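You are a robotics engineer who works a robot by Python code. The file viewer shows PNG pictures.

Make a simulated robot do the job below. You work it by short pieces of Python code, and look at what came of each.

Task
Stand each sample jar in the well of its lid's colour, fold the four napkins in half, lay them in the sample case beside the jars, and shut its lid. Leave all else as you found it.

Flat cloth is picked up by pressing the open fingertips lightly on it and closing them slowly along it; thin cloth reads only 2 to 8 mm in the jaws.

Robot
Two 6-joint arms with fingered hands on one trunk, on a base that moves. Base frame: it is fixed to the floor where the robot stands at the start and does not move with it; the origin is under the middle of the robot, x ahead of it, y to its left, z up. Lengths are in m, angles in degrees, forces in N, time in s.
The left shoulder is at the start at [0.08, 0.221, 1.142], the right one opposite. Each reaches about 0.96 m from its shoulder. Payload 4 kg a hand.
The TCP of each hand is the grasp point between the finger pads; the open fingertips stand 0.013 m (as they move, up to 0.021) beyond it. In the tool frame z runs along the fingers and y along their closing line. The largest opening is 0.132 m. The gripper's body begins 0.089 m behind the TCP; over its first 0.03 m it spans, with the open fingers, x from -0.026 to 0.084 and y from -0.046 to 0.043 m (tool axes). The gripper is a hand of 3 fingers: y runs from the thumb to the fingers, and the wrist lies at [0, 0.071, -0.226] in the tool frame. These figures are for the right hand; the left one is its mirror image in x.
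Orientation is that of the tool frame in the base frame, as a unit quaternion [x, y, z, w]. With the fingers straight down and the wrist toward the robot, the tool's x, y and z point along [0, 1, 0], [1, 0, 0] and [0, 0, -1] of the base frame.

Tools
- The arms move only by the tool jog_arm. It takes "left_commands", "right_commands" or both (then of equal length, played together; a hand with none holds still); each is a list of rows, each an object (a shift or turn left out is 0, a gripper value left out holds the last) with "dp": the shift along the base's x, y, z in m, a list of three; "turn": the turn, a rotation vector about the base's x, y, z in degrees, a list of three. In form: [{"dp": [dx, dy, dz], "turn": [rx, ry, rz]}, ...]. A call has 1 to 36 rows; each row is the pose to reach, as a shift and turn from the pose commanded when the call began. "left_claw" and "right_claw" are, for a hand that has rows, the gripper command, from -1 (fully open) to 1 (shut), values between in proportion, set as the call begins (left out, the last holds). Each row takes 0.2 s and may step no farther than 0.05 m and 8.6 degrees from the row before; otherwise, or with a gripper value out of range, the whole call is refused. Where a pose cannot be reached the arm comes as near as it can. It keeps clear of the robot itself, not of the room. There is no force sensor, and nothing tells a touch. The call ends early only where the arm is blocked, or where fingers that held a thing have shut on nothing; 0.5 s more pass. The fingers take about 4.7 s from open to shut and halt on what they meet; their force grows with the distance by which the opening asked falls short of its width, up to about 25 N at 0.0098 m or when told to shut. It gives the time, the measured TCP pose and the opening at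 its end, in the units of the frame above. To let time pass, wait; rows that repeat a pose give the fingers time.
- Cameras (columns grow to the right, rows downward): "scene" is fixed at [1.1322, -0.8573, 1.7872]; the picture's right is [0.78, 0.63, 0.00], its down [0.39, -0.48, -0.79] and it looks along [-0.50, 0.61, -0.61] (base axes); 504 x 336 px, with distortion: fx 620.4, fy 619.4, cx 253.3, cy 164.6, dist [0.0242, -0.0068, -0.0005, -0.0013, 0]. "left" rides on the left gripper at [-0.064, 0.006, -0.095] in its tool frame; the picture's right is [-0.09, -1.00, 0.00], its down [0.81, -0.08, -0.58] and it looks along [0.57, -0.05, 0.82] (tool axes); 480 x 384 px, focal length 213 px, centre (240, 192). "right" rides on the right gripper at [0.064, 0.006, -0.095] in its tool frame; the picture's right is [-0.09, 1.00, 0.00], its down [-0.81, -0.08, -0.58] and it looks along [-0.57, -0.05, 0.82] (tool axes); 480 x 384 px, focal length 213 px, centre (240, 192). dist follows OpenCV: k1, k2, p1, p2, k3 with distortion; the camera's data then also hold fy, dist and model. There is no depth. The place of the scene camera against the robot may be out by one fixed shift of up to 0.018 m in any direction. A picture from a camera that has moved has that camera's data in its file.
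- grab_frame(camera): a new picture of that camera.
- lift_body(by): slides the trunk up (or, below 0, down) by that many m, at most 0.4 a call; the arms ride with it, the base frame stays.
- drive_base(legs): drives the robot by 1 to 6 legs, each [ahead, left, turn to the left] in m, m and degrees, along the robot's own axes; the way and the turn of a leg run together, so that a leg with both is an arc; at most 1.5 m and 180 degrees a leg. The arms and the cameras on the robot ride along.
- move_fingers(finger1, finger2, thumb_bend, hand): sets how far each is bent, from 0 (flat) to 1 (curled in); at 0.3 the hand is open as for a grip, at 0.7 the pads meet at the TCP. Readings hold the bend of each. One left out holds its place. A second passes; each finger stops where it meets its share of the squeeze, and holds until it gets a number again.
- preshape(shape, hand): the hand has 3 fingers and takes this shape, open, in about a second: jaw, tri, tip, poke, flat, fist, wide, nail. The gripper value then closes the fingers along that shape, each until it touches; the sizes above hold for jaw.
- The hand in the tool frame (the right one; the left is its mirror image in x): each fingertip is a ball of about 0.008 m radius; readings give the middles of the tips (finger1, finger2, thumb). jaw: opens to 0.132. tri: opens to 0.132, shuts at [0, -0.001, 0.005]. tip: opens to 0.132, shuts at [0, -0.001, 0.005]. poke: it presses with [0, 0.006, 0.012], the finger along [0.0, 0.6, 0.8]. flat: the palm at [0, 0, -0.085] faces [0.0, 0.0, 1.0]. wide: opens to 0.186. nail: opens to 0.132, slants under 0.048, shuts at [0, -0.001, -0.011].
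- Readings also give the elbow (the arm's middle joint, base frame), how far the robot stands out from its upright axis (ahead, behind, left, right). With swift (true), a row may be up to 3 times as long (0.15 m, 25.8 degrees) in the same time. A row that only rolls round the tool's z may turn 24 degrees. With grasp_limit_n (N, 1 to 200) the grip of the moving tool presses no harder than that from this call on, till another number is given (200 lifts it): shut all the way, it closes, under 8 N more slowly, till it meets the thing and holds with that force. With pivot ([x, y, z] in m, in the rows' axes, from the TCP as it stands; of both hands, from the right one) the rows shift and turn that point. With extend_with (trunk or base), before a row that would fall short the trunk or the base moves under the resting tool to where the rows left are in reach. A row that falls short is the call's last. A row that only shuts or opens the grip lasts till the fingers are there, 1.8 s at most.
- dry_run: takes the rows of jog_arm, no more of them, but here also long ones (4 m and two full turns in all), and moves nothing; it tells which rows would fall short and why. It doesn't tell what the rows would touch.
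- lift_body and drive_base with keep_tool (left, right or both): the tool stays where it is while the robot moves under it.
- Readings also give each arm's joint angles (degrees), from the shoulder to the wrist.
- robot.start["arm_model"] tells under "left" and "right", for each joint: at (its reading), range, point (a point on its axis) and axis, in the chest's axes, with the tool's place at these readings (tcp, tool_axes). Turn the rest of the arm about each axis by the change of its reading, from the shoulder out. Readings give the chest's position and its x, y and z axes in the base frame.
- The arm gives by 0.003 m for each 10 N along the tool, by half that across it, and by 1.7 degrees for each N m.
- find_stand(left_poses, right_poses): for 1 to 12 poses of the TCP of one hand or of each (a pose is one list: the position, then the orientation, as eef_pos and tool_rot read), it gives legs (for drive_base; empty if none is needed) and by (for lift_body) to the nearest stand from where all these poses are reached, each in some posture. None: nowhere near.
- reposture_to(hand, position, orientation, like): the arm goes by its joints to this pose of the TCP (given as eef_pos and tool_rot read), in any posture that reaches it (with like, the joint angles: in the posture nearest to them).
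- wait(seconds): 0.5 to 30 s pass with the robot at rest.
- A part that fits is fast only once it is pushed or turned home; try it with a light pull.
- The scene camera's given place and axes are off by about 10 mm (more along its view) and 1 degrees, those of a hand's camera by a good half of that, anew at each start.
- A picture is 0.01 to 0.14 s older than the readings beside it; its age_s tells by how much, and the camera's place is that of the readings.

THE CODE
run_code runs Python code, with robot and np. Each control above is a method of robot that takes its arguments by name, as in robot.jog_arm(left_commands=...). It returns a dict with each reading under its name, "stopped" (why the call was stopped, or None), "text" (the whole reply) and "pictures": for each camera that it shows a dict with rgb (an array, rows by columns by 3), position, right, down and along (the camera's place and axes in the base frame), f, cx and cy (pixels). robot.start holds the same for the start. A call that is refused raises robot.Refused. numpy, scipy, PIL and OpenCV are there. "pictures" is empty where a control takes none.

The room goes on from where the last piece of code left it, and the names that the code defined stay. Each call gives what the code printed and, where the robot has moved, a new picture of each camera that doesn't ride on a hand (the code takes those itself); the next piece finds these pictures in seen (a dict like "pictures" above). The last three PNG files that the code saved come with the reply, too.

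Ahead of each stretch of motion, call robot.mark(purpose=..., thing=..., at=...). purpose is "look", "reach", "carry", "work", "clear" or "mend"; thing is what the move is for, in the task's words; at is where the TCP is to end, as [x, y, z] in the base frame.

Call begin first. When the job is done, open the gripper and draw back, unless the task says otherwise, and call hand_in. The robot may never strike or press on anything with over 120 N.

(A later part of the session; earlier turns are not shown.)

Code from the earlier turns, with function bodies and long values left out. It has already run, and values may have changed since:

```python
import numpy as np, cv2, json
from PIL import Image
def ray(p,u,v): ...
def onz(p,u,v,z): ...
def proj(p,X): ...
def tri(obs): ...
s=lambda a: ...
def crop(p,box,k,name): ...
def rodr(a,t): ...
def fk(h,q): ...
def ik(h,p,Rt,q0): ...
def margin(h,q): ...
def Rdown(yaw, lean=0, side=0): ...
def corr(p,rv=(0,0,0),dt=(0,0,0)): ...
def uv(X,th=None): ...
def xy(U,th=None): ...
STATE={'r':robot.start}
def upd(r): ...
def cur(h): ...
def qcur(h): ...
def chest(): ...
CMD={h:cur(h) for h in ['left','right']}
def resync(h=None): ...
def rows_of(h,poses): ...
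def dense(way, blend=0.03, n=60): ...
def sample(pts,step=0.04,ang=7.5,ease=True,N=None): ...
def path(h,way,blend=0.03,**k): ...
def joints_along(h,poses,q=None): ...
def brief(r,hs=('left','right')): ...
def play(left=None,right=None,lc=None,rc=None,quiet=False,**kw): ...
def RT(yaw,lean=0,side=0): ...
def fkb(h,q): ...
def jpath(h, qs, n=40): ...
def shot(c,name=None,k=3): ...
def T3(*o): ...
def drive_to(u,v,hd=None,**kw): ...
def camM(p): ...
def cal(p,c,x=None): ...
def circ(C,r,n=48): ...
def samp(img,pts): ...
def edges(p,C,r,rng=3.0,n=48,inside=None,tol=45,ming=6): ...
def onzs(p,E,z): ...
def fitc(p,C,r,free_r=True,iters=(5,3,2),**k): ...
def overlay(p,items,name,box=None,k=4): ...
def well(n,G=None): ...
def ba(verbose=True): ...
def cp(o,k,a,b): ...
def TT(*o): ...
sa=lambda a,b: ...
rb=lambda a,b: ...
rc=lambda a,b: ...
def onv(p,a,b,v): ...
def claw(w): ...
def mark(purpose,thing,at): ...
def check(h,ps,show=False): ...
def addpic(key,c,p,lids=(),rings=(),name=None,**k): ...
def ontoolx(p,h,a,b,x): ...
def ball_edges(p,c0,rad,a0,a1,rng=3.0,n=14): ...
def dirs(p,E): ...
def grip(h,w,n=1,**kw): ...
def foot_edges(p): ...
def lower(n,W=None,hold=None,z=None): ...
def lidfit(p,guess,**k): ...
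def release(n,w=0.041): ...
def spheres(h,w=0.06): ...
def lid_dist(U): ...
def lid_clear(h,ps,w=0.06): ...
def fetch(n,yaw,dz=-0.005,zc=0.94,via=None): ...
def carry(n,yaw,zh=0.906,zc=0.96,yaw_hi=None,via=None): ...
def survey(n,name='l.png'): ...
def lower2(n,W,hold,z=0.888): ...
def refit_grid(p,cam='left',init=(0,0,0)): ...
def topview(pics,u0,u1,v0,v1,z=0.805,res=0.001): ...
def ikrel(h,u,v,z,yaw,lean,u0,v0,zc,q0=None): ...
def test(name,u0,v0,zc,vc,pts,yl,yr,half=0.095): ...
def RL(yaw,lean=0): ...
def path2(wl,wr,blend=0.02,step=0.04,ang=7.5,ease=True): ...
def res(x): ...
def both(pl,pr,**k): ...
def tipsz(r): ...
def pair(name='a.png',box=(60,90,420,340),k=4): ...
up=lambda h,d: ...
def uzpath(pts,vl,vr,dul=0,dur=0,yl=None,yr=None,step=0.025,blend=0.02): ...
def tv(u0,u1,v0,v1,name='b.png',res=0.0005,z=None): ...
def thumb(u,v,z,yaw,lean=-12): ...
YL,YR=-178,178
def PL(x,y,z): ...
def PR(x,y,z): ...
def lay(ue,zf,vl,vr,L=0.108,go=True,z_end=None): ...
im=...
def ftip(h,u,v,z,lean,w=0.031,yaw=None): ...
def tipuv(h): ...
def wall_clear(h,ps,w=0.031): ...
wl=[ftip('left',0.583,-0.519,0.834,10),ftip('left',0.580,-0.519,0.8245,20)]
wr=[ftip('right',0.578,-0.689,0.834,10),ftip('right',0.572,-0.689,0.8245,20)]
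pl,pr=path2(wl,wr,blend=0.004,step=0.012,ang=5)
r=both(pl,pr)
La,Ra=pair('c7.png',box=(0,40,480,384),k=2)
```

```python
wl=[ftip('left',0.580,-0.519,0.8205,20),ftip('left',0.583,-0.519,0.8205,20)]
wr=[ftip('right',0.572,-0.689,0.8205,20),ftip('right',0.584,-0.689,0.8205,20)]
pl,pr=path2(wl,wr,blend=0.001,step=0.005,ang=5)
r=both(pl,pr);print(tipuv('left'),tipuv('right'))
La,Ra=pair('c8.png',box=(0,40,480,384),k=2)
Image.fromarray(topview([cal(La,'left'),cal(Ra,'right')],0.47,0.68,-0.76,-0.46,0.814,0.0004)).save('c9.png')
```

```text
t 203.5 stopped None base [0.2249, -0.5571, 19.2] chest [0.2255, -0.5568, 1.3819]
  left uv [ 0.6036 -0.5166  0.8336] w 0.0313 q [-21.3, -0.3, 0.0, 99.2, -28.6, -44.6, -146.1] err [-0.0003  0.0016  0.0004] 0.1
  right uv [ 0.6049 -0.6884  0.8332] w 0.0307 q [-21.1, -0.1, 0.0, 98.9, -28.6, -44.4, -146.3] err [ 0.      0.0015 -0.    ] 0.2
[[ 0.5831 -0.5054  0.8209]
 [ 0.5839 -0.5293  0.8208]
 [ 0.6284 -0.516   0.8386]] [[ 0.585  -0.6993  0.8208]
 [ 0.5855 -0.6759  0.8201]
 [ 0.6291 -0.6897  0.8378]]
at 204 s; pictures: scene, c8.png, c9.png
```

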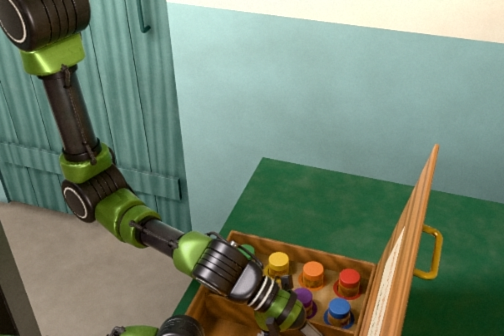

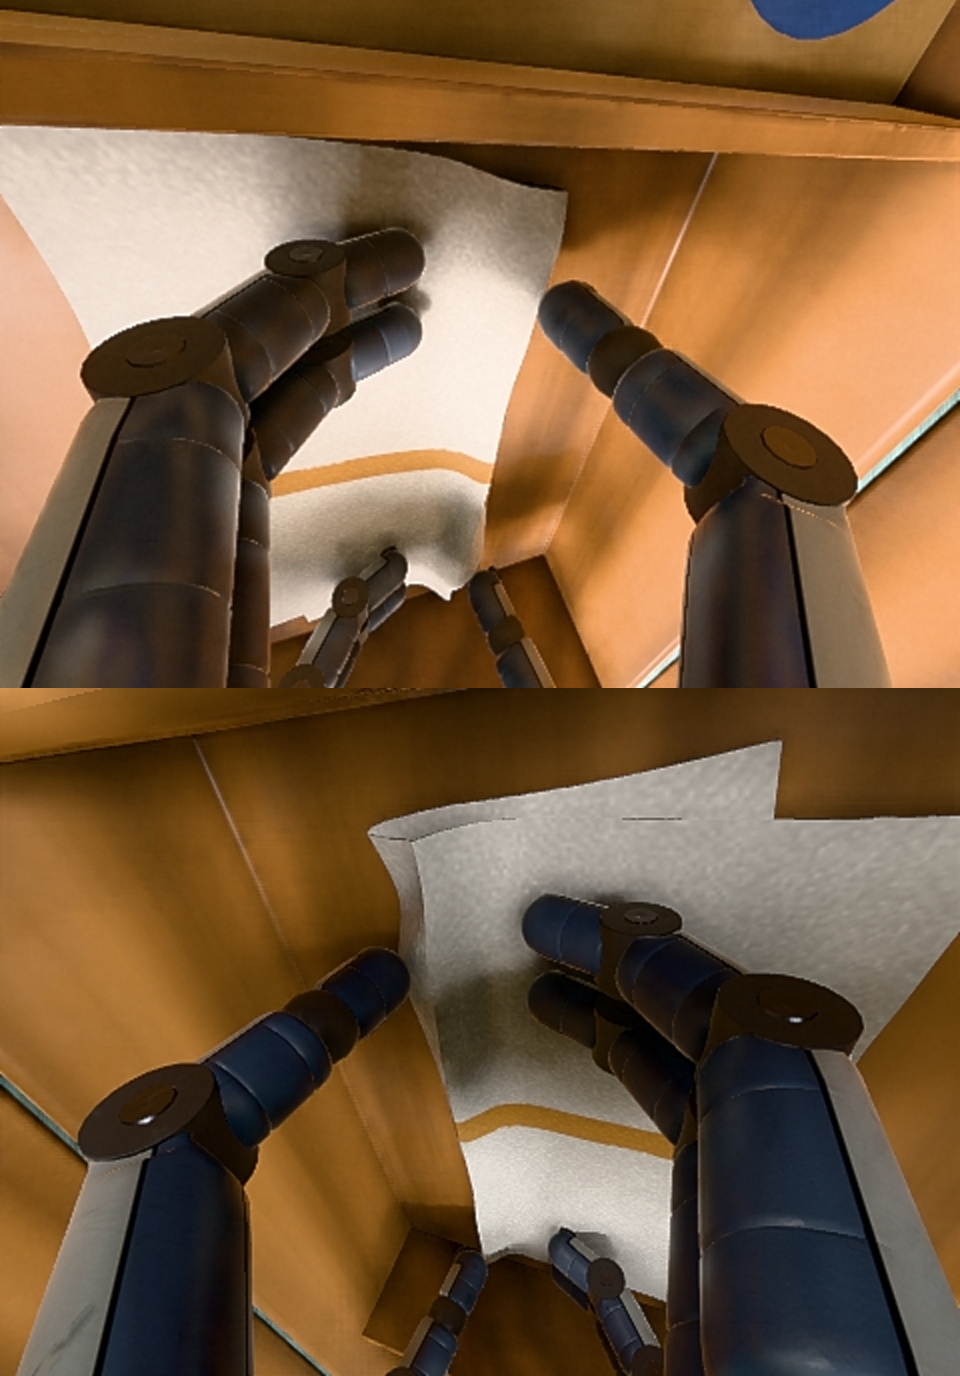

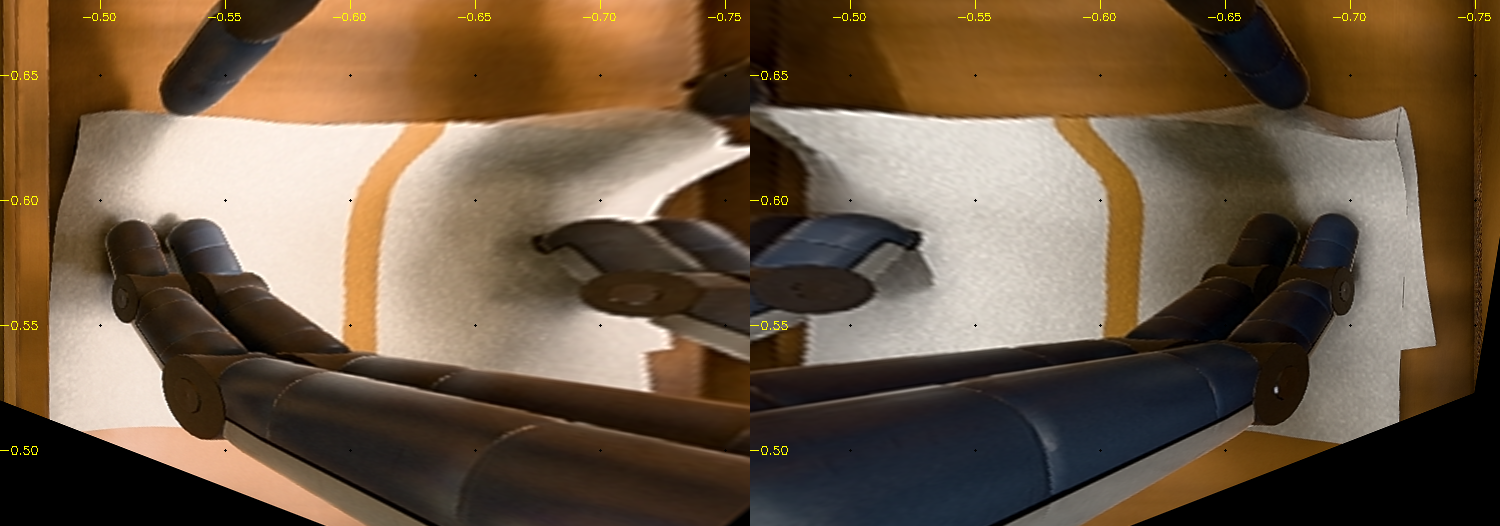

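```python
Lc,Rc=cal(La,'left'),cal(Ra,'right')
crop_=lambda p,x0,y0,w,h,k:cv2.resize(np.ascontiguousarray(p['rgb'][y0:y0+h,x0:x0+w]),None,fx=k,fy=k,interpolation=cv2.INTER_CUBIC)
Image.fromarray(np.concatenate([crop_(La,130,330,50,40,12),crop_(Ra,365,55,50,40,12)],1)).save('d1.png')
for z in (0.806,0.809,0.812,0.815):
    print(z,np.round(uv(onz(Lc,155,352.5,z)),4),np.round(uv(onz(Rc,390.5,67,z)),4),'stripe',np.round(uv(onz(Lc,150,282,z)),4))
print(tipsz(r))
```

```text
0.806 [ 0.5395 -0.7559  0.806 ] [ 0.5403 -0.7326  0.806 ] stripe [ 0.5484 -0.6182  0.806 ]
0.809 [ 0.5401 -0.7478  0.809 ] [ 0.5409 -0.733   0.809 ] stripe [ 0.5488 -0.6138  0.809 ]
0.812 [ 0.5408 -0.7397  0.812 ] [ 0.5415 -0.7334  0.812 ] stripe [ 0.5492 -0.6093  0.812 ]
0.815 [ 0.5415 -0.7316  0.815 ] [ 0.5421 -0.7339  0.815 ] stripe [ 0.5496 -0.6049  0.815 ]
   left cmd z 0.8332 meas z 0.8336 w 0.0313 bend [0.61, 0.61, 0.6] tips [[-0.012, 0.0232, 0.0049], [0.0119, 0.0233, 0.0053], [0.0002, -0.0251, 0.0038]]
   right cmd z 0.8332 meas z 0.8332 w 0.0307 bend [0.61, 0.61, 0.61] tips [[0.0117, 0.0225, 0.0048], [-0.0117, 0.0232, 0.0056], [0.0004, -0.0243, 0.004]]
None
at 204 s; pictures: d1.png
```

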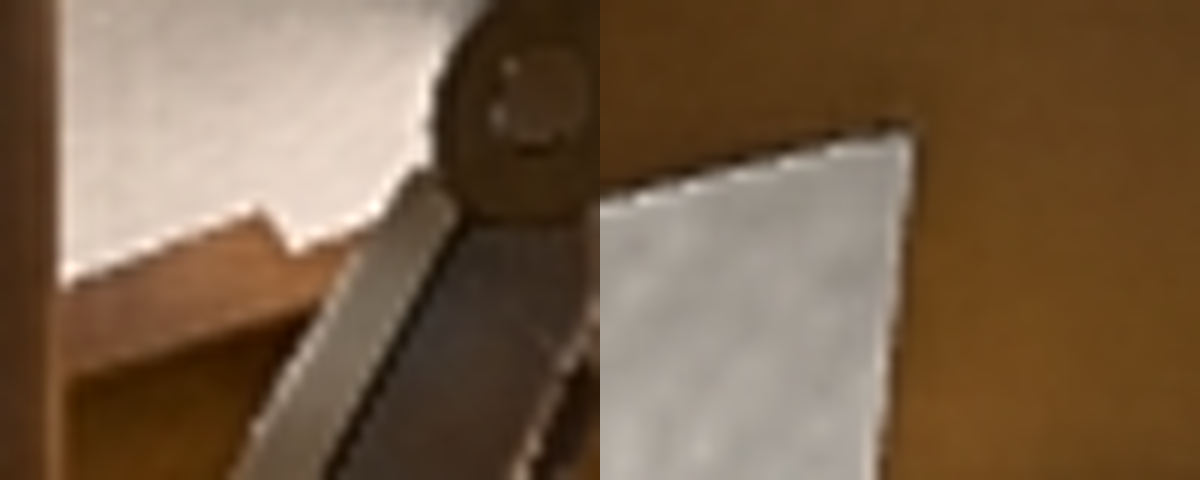

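```python
wl=[ftip('left',0.583,-0.519,0.8180,20),ftip('left',0.589,-0.519,0.8180,20)]
wr=[ftip('right',0.584,-0.689,0.8175,20),ftip('right',0.612,-0.688,0.8175,20)]
print(wall_clear('right',wr))
pl=[wl[0]]+[ftip('left',u,-0.519,0.818,20) for u in np.linspace(0.583,0.589,7)[1:]]
pr=[wr[0]]+[ftip('right',u,-0.689,0.8175,20) for u in np.linspace(0.584,0.612,7)[1:]]
r=both(pl,pr);print(tipuv('left'),tipuv('right'))
La,Ra=pair('d2.png',box=(0,40,480,384),k=2)
Image.fromarray(topview([cal(La,'left'),cal(Ra,'right')],0.47,0.68,-0.76,-0.46,0.8125,0.0004)).save('d3.png')
```

```text
{'back': np.float64(0.0147), 'front': np.float64(0.0787), 'right': np.float64(0.0014), 'div': np.float64(0.1963), 'jars': np.float64(0.2087)}
t 205.3 stopped None base [0.2249, -0.5571, 19.2] chest [0.2255, -0.5568, 1.3819]
  left uv [ 0.6093 -0.5169  0.8304] w 0.0316 q [-21.1, 0.5, 0.0, 97.8, -28.6, -44.0, -146.0] err [-0.0005  0.0011 -0.0003] 0.2
  right uv [ 0.6325 -0.6882  0.8303] w 0.0307 q [-19.8, 3.9, 0.0, 93.9, -27.6, -42.9, -147.4] err [-0.0004  0.0016  0.0001] 0.2
[[ 0.5888 -0.5057  0.8178]
 [ 0.5896 -0.5296  0.8176]
 [ 0.6342 -0.5163  0.8353]] [[ 0.6133 -0.6998  0.8175]
 [ 0.6131 -0.6757  0.8172]
 [ 0.6567 -0.6895  0.8348]]
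at 205 s; pictures: scene, d2.png, d3.png
```

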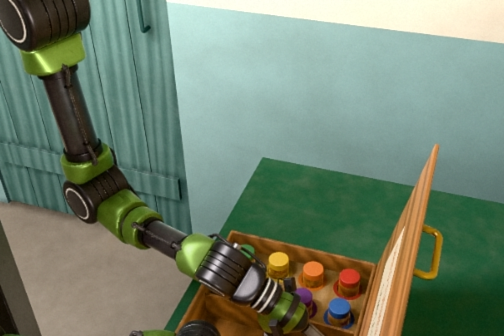

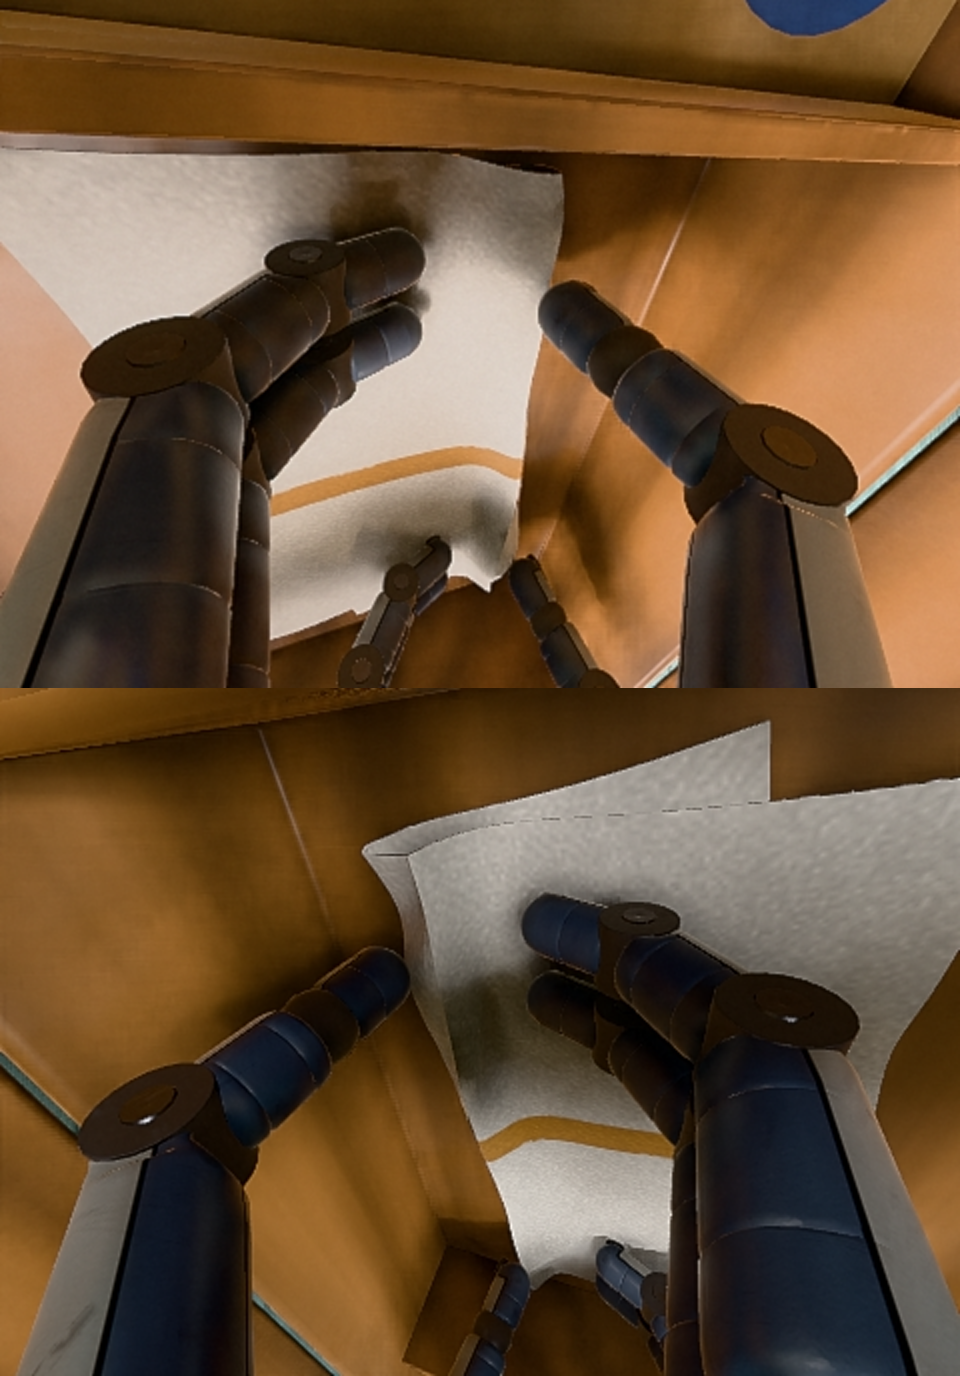

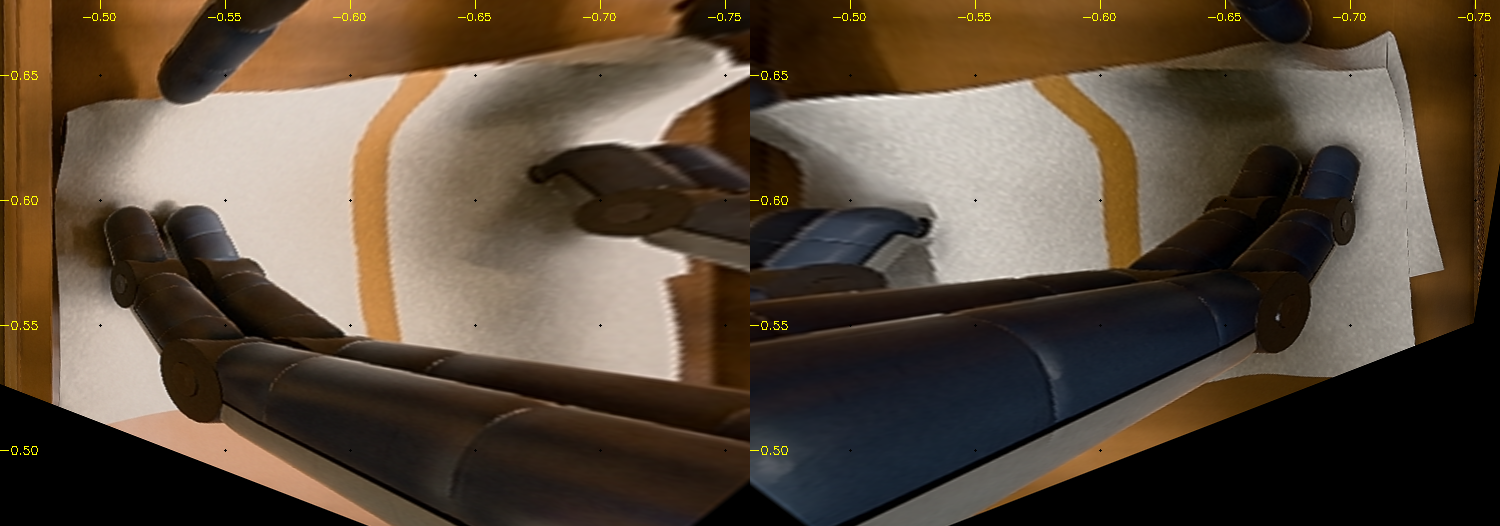

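```python
mark('mend','white napkin',xy([0.579,-0.689,0.820]))
wr=[ftip('right',0.608,-0.689,0.834,18),(xy([0.590,-0.689,0.852]),RL(YR,5)),(xy([0.579,-0.689,0.842]),RL(YR,0)),(xy([0.579,-0.689,0.8200]),RL(YR,0))]
pr=path('right',wr,blend=0.008,step=0.014,ang=5)
check('right',pr);print(wall_clear('right',pr[:3],0.045),wall_clear('right',pr[3:],0.068))
r=play(right=pr,rc=claw(0.068));tipsz(r);print(tipuv('right'))
La,Ra=pair('d4.png',box=(0,40,480,384),k=2)
Image.fromarray(topview([cal(La,'left'),cal(Ra,'right')],0.47,0.68,-0.76,-0.46,0.8125,0.0004)).save('d5.png')
```

```text
right rows 8 ik err 0.0000 margin 14 last q [ -19.    7.    0.   94.  -14.  -64. -158.] elbow zmin 1.011
{'back': np.float64(0.0124), 'front': np.float64(0.0935), 'right': np.float64(0.0014), 'div': np.float64(0.1972), 'jars': np.float64(0.2097)} {'back': np.float64(0.0048), 'front': np.float64(0.0935), 'right': np.float64(-0.0), 'div': np.float64(0.1962), 'jars': np.float64(0.2091)}
t 207.3 stopped None base [0.2249, -0.5571, 19.2] chest [0.2247, -0.557, 1.3821]
  right uv [ 0.5793 -0.6873  0.8228] w 0.0682 q [-18.9, 7.2, 0.0, 94.9, -14.8, -64.8, -157.4] err [-0.0003  0.0017  0.0028] 0.1
   left cmd z 0.8307 meas z 0.8307 w 0.0316 bend [0.61, 0.61, 0.6] tips [[-0.012, 0.0232, 0.0049], [0.0119, 0.0233, 0.0053], [0.0002, -0.0251, 0.0038]]
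   right cmd z 0.8200 meas z 0.8228 w 0.0682 bend [0.49, 0.49, 0.5] tips [[0.0119, 0.0418, 0.0054], [-0.0122, 0.0432, 0.0052], [0.0, -0.0437, 0.0039]]
[[ 0.5371 -0.6977  0.8175]
 [ 0.5366 -0.6735  0.8177]
 [ 0.623  -0.6889  0.8188]]
at 207 s; pictures: scene, d4.png, d5.png
```

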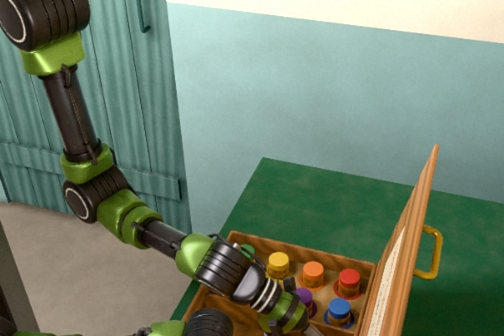

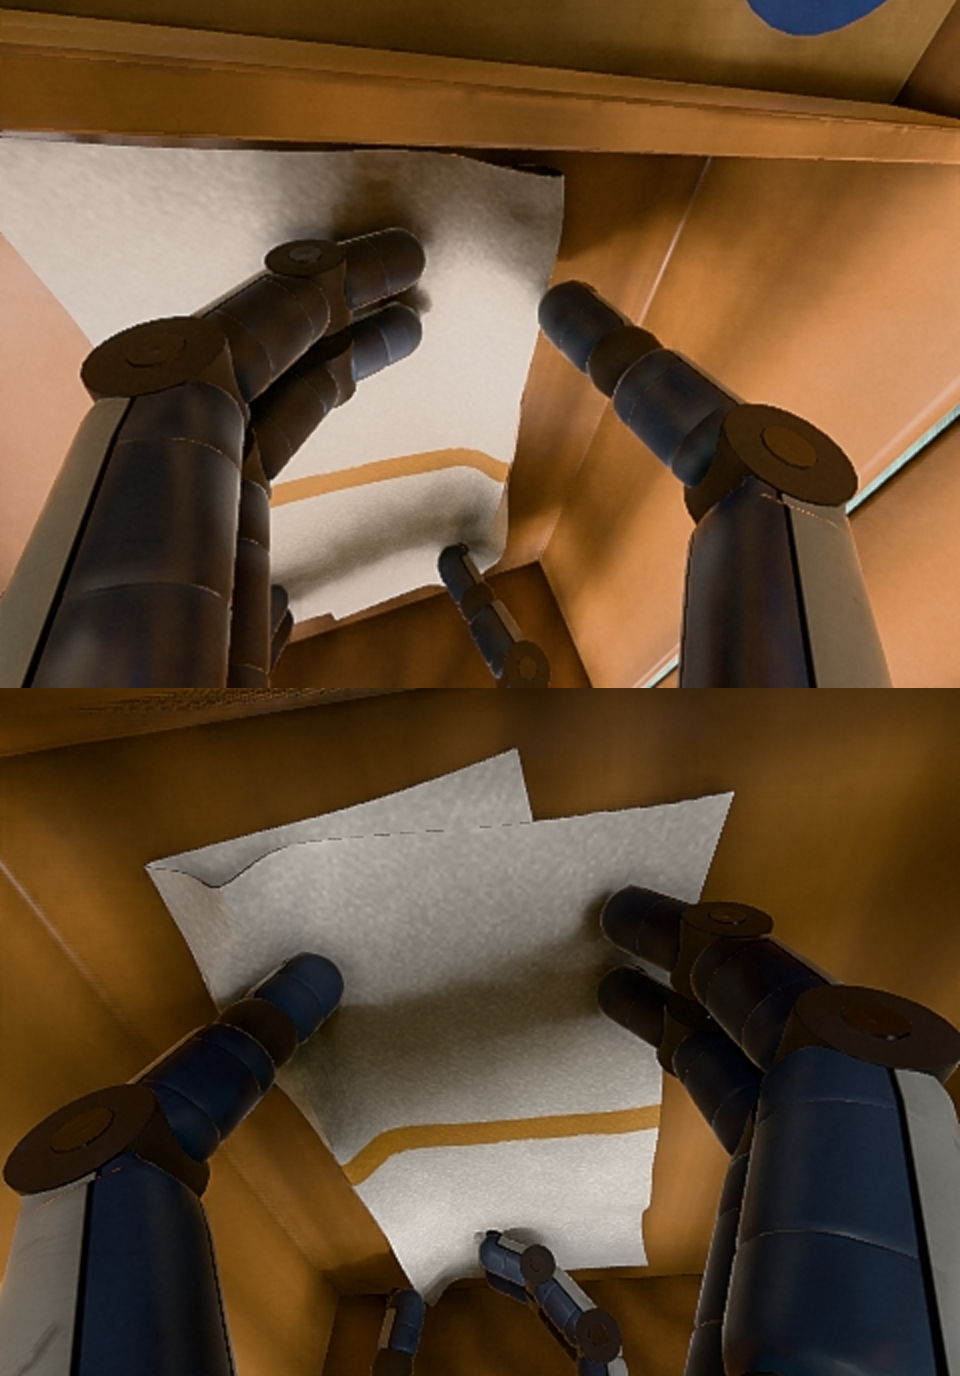

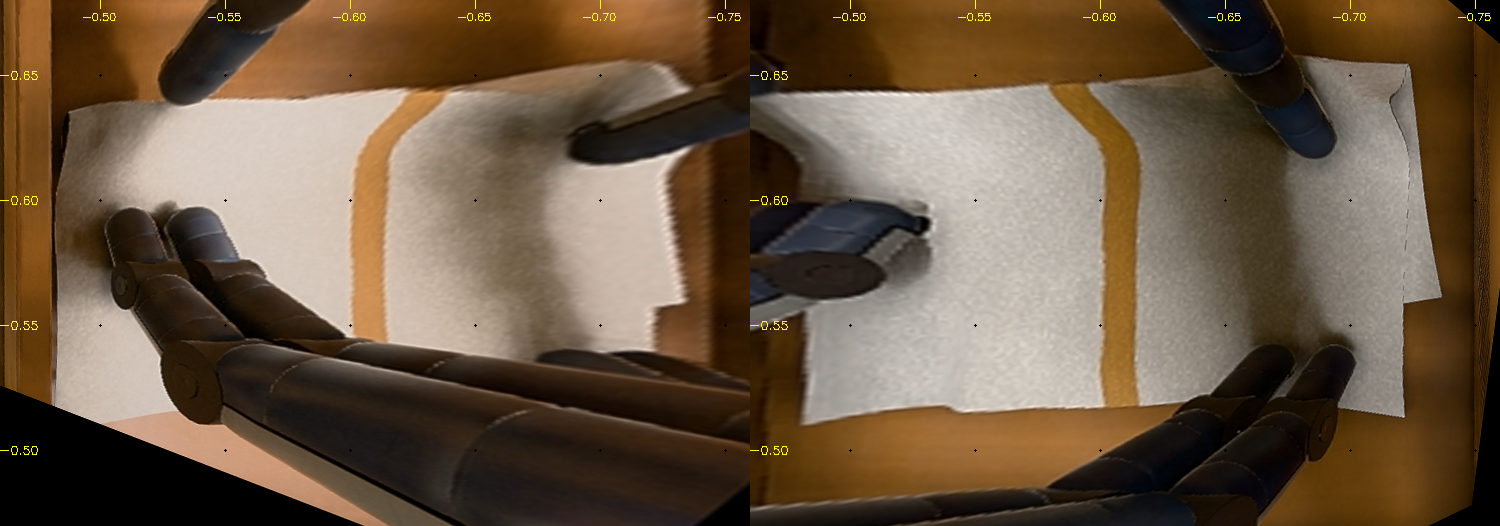

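```python
P_=lambda u,z,v=-0.689,ln=0:(xy([u,v,z]),RL(YR,ln))
r=play(right=[P_(0.578,0.827),P_(0.568,0.827),P_(0.567,0.8208),P_(0.567,0.8208)],quiet=True)
r=play(right=[CMD['right']],rc=claw(0.033));tipsz(r);print(tipuv('right'))
La,Ra=pair('d6.png',box=(0,40,480,384),k=2)
Image.fromarray(topview([cal(La,'left'),cal(Ra,'right')],0.47,0.68,-0.76,-0.46,0.8125,0.0004)).save('d7.png')
```

```text
STOPPED time_s: 210.2
left_eef_pos: [0.747, -0.2839, 0.8304]
left_tool_rot: [0.813, -0.555, 0.103, -0.14]
left_grip_width: 0.0316
left_shape: jaw
left_bend: [0.61, 0.61, 0.6]
left_fingertips: [[-0.012, 0.0232, 0.0049], [0.0119, 0.0233, 0.0053], [0.0002, -0.0251, 0.0038]]
left_joint angles: [-21.1, 0.5, 0.0, 97.8, -28.6, -44.0, -146.0]
left_elbow: [0.267, -0.324, 1.007]
right_eef_pos: [0.7651, -0.4584, 0.8237]
right_tool_rot: [0.805, -0.593, 0.002, -0.001]
right_grip_width: 0.0353
right_shape: jaw
right_bend: [0.59, 0.59, 0.59]
right_fingertips: [[0.0117, 0.0259, 0.0057], [-0.0121, 0.0264, 0.0053], [-0.0003, -0.0275, 0.0047]]
right_joint angles: [-19.5, 5.3, 0.0, 97.3, -15.2, -65.2, -156.9]
right_elbow: [0.428, -0.694, 1.012]
right joints allow a turn about the tool's z of: [90.0, -10.0]
trunk travel left (down, up): [-0.635, 0.205]
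robot x, y, heading: [0.2249, -0.5571, 19.2]
stands out: [0.63, 0.29, 0.31, 0.31]
chest position: [0.2255, -0.5567, 1.3819]
chest axes: [[0.9437, 0.3308, -0.0018], [-0.3308, 0.9437, 0.0], [0.0017, 0.0007, 1.0]]
stopped in row 1 (right hand): the held thing left the tool; the commanded pose is now the measured one
t 210.2 stopped stopped in row 1 (right hand): the held thing left the tool; the commanded pose is now the measured one base [0.2249, -0.5571, 19.2] chest [0.2255, -0.5567, 1.3819]
  right uv [ 0.5682 -0.6875  0.8237] w 0.0353 q [-19.5, 5.3, 0.0, 97.3, -15.2, -65.2, -156.9] err [0. 0. 0.] 0.0
   left cmd z 0.8307 meas z 0.8304 w 0.0316 bend [0.61, 0.61, 0.6] tips [[-0.012, 0.0232, 0.0049], [0.0119, 0.0233, 0.0053], [0.0002, -0.0251, 0.0038]]
   right cmd z 0.8237 meas z 0.8237 w 0.0353 bend [0.59, 0.59, 0.59] tips [[0.0117, 0.0259, 0.0057], [-0.0121, 0.0264, 0.0053], [-0.0003, -0.0275, 0.0047]]
[[ 0.5419 -0.6982  0.8179]
 [ 0.5423 -0.6744  0.8183]
 [ 0.5957 -0.6883  0.8191]]
at 210 s; pictures: scene, d6.png, d7.png
```

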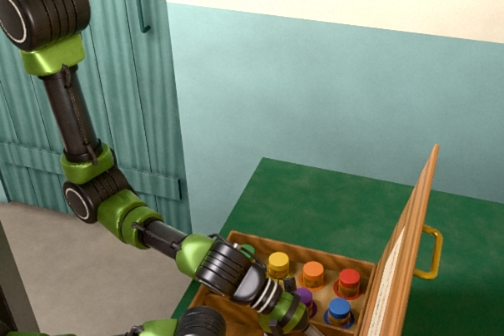

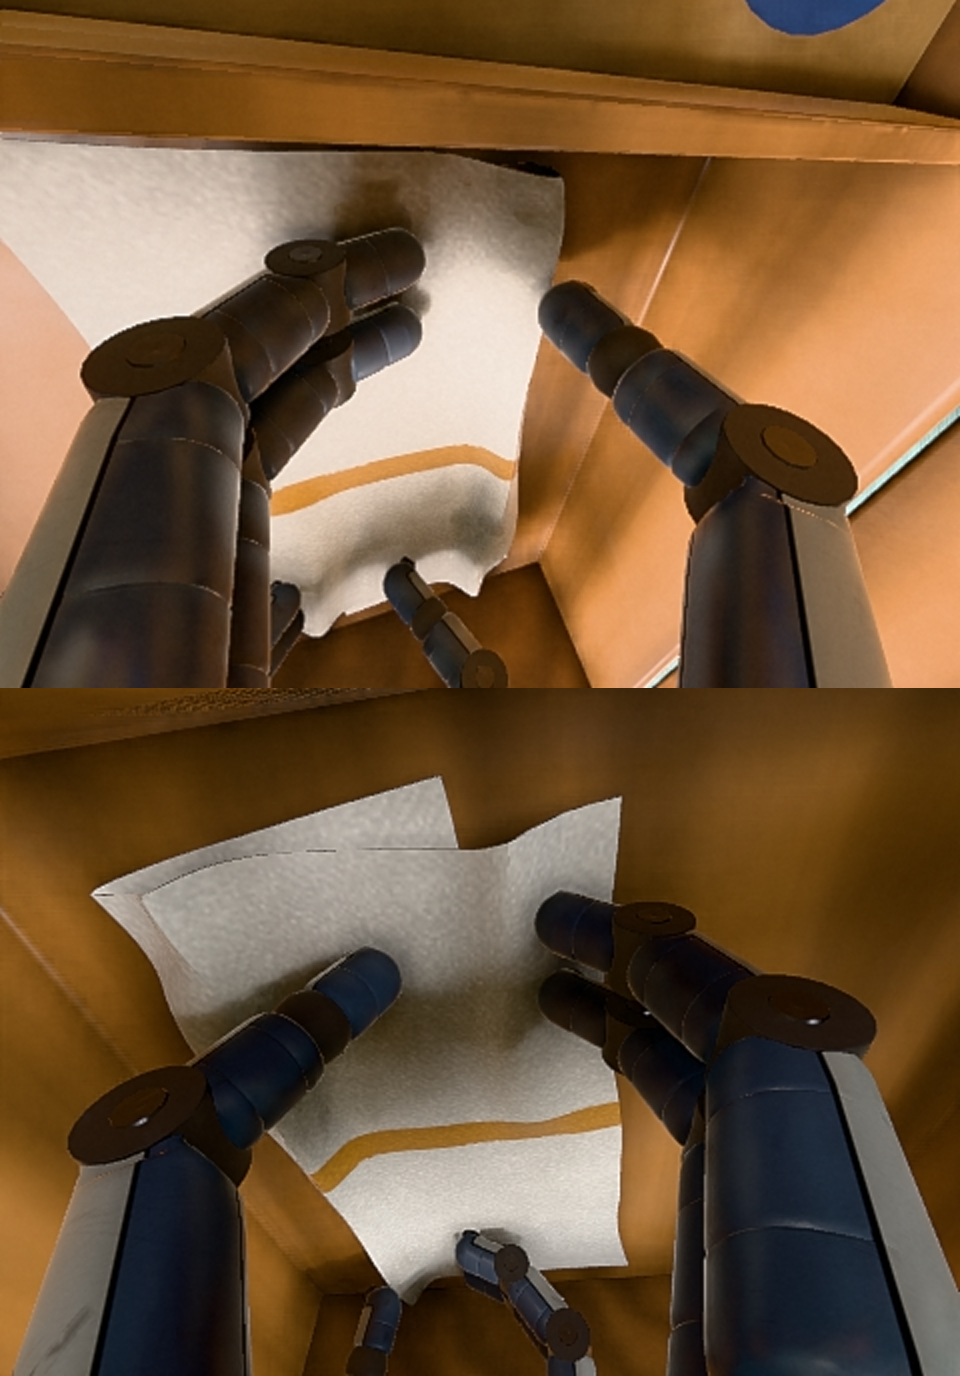

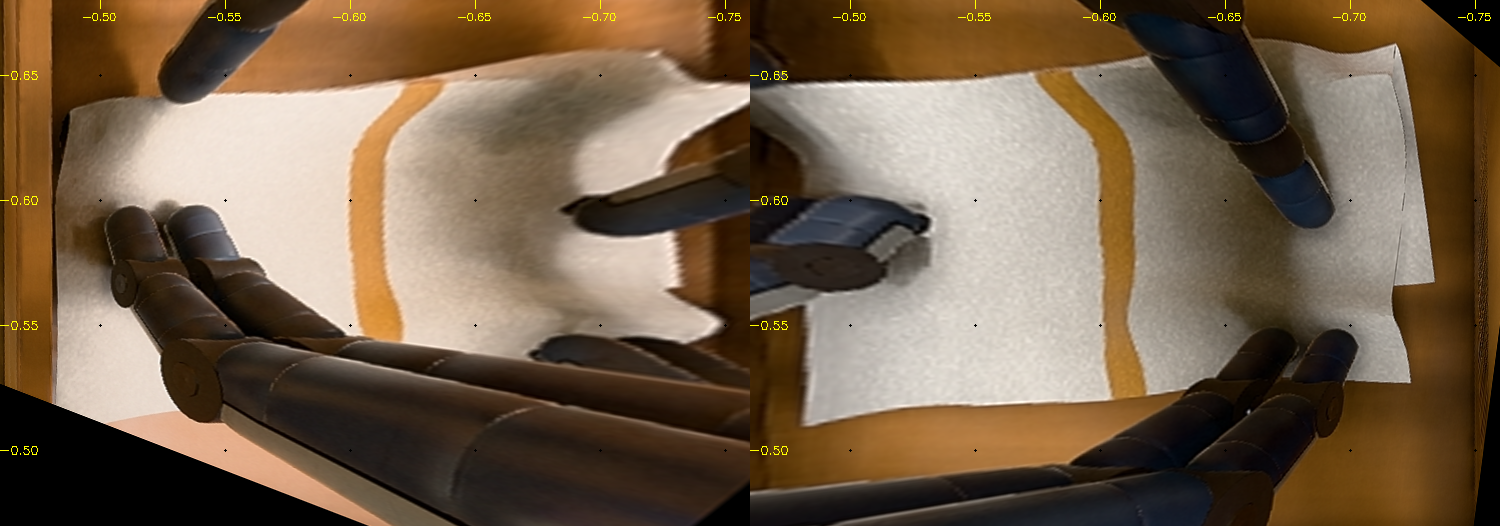

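```python
r=play(right=[P_(0.569,0.828),P_(0.571,0.829,ln=-0.5),P_(0.573,0.829,ln=-1.3),P_(0.573,0.829,ln=-1.3),P_(0.573,0.828,ln=-1.3),P_(0.573,0.824,ln=-1.3),P_(0.573,0.8200,ln=-1.3)],rc=claw(0.066))
print(tipuv('right'))
La,Ra=pair('d8.png',box=(0,40,480,384),k=2)
r=play(right=[CMD['right']],rc=claw(0.034),quiet=True);print(r['stopped']);print(tipuv('right'))
La,Ra=pair('d9.png',box=(0,40,480,384),k=2)
Image.fromarray(topview([cal(La,'left'),cal(Ra,'right')],0.47,0.68,-0.76,-0.46,0.8125,0.0004)).save('e1.png')
```

```text
t 212.1 stopped None base [0.2249, -0.5571, 19.2] chest [0.2245, -0.5569, 1.3821]
  right uv [ 0.5729 -0.6891  0.8229] w 0.0657 q [-18.8, 6.4, 0.0, 95.9, -14.4, -65.4, -157.6] err [-0.     -0.0001  0.0029] 0.7
[[ 0.5315 -0.6997  0.8189]
 [ 0.5326 -0.6751  0.8187]
 [ 0.6154 -0.6903  0.8188]]
None
[[ 0.5597 -0.7002  0.8175]
 [ 0.5595 -0.6773  0.8176]
 [ 0.5847 -0.6893  0.8191]]
at 214 s; pictures: scene, d8.png, d9.png, e1.png
```

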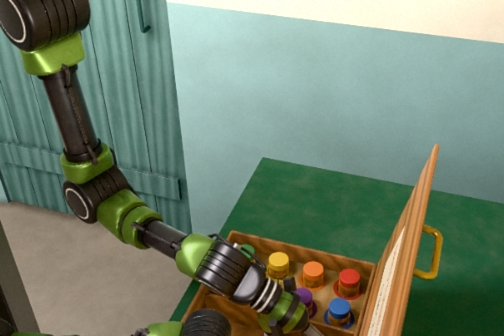

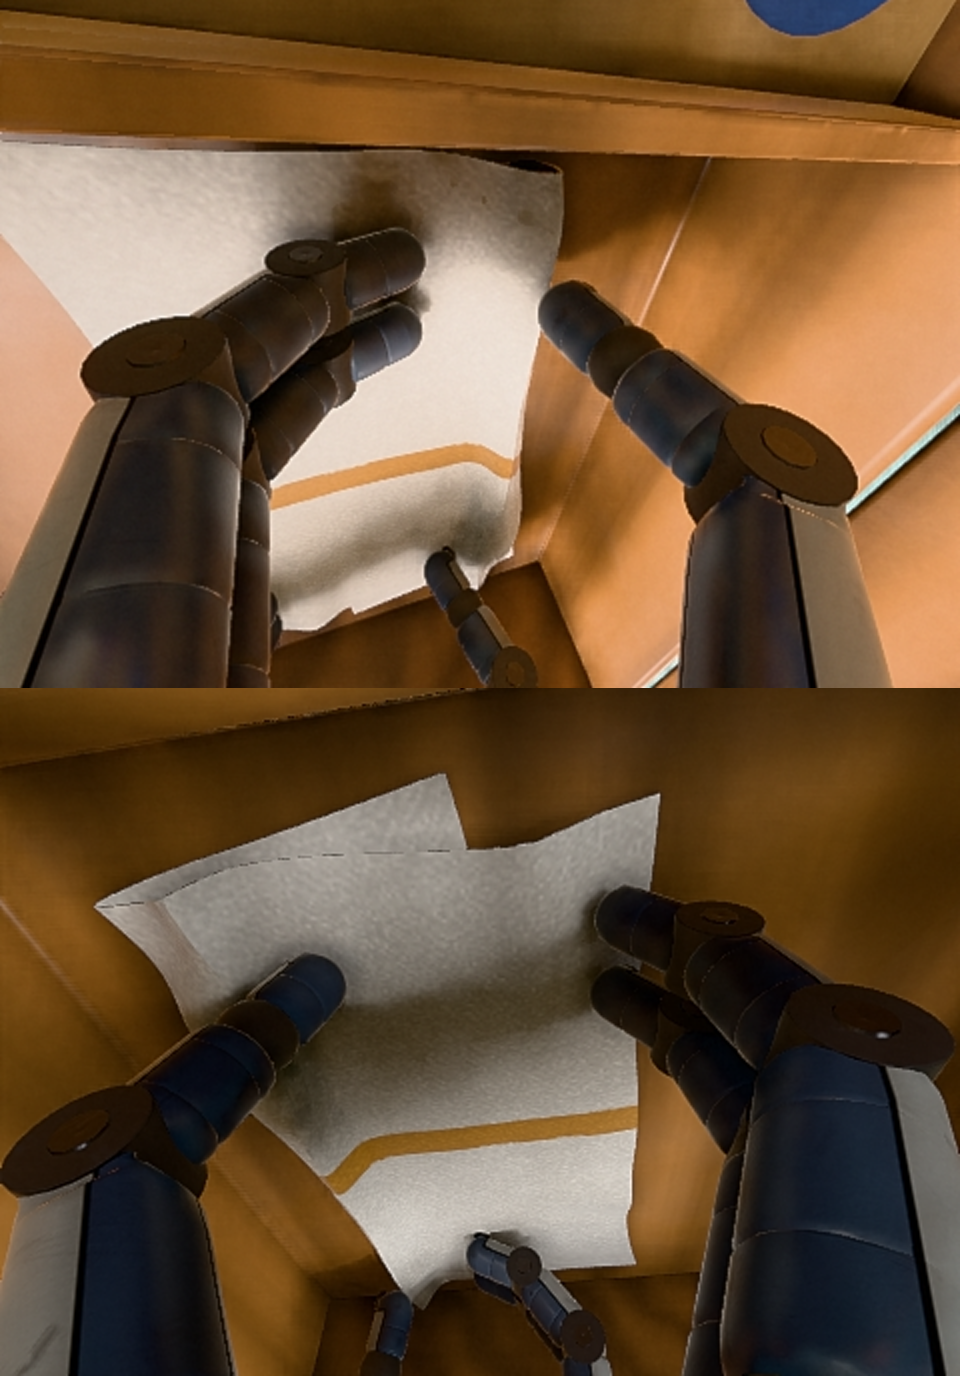

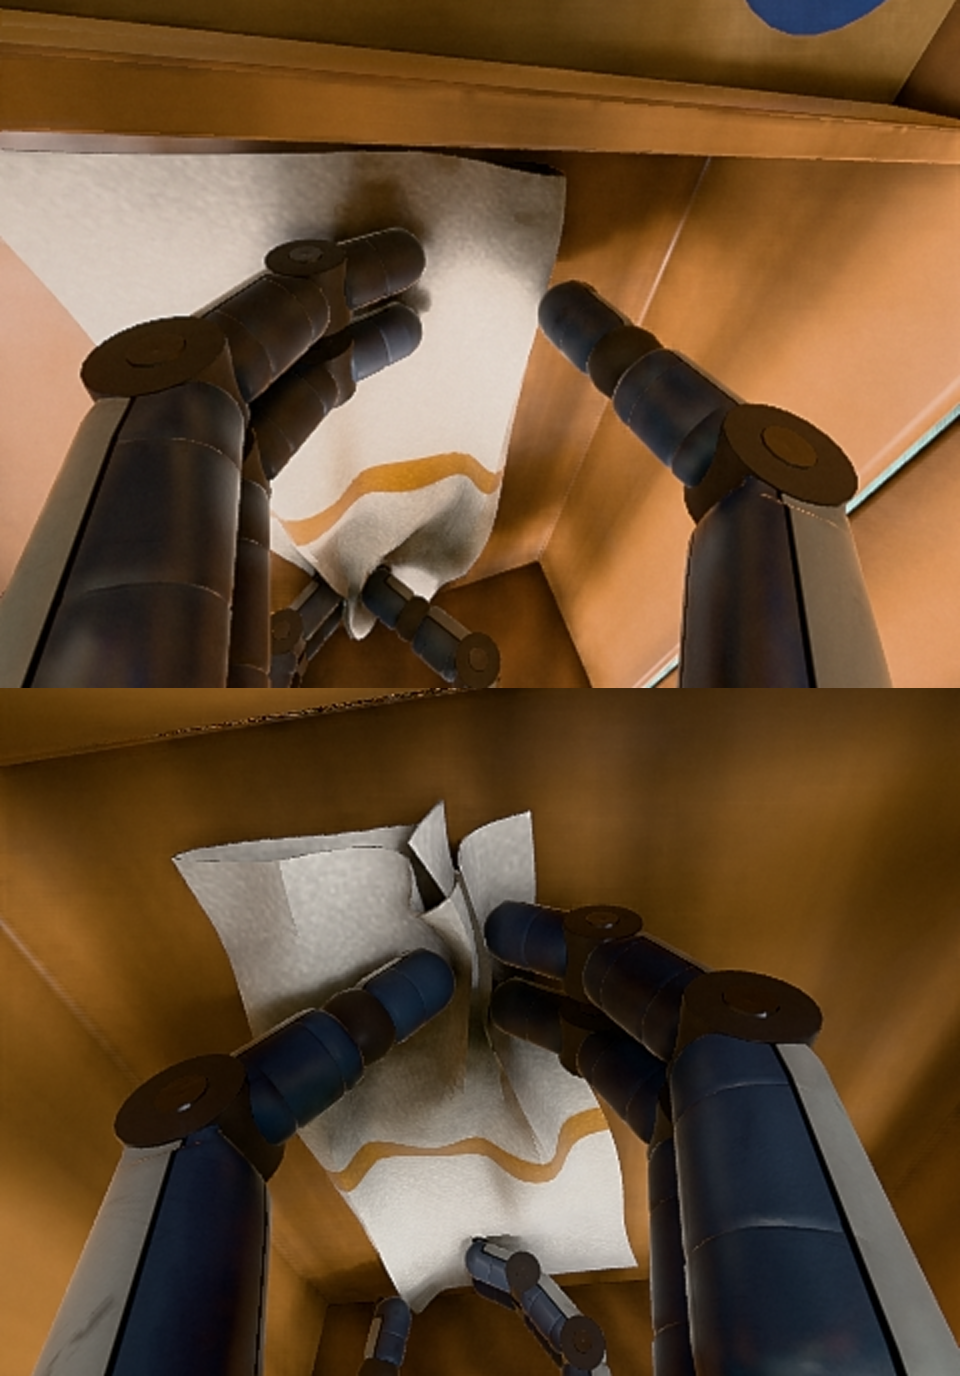

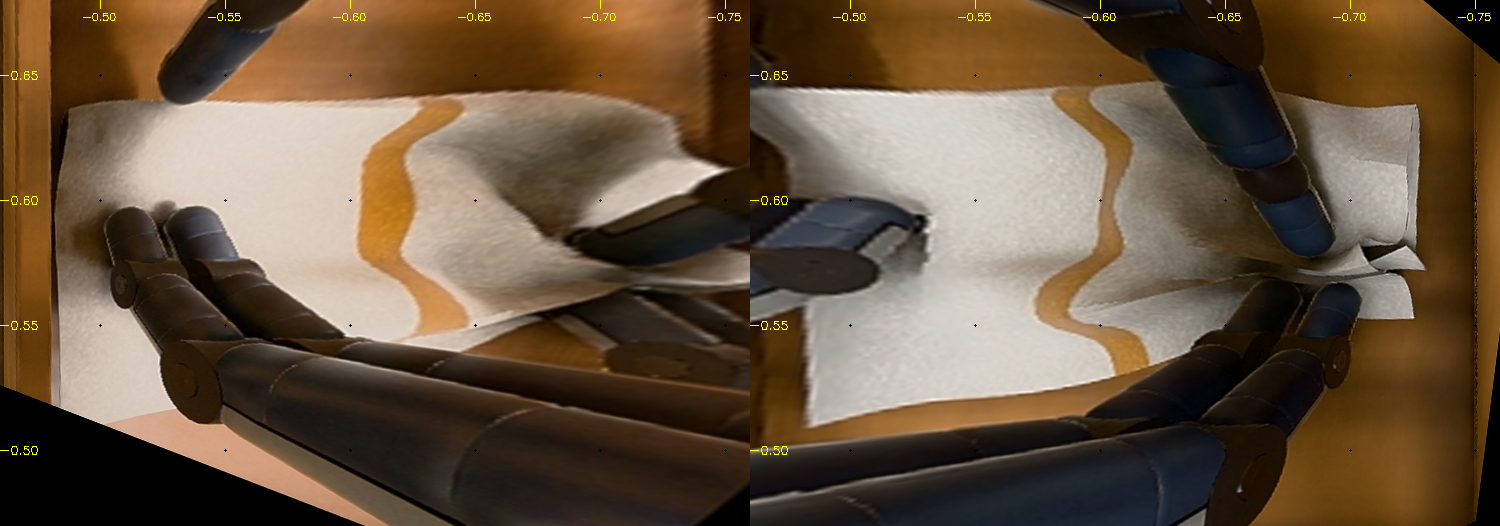

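```python
print(r['right_grip_width'],r['right_bend'],r['right_fingertips'])
mark('mend','white napkin',xy([0.573,-0.689,0.848]))
r=play(right=[P_(0.573,z,ln=-1.3) for z in (0.826,0.834,0.842,0.848)]);print(tipuv('right'))
La,Ra=pair('e2.png',box=(0,40,480,384),k=2)
Image.fromarray(topview([cal(La,'left'),cal(Ra,'right')],0.47,0.68,-0.76,-0.46,0.8125,0.0004)).save('e3.png')
Image.fromarray(np.concatenate([crop_(La,110,250,170,134,8),crop_(Ra,110,50,170,134,8)],0)).save('e4.png')
```

```text
0.0201 [0.68, 0.68, 0.65] [[0.0118, 0.0123, 0.0033], [-0.0111, 0.0134, 0.0031], [-0.0001, -0.0123, 0.0012]]
t 215.0 stopped None base [0.2249, -0.5571, 19.2] chest [0.2258, -0.5567, 1.3819]
  right uv [ 0.5722 -0.6891  0.8471] w 0.0332 q [-18.8, 7.0, 0.0, 99.5, -13.8, -69.9, -158.8] err [-0.0007 -0.0004 -0.0009] 0.2
[[ 0.5479 -0.7004  0.8426]
 [ 0.5486 -0.6758  0.8428]
 [ 0.5984 -0.6897  0.8434]]
at 215 s; pictures: scene, e2.png, e3.png
```

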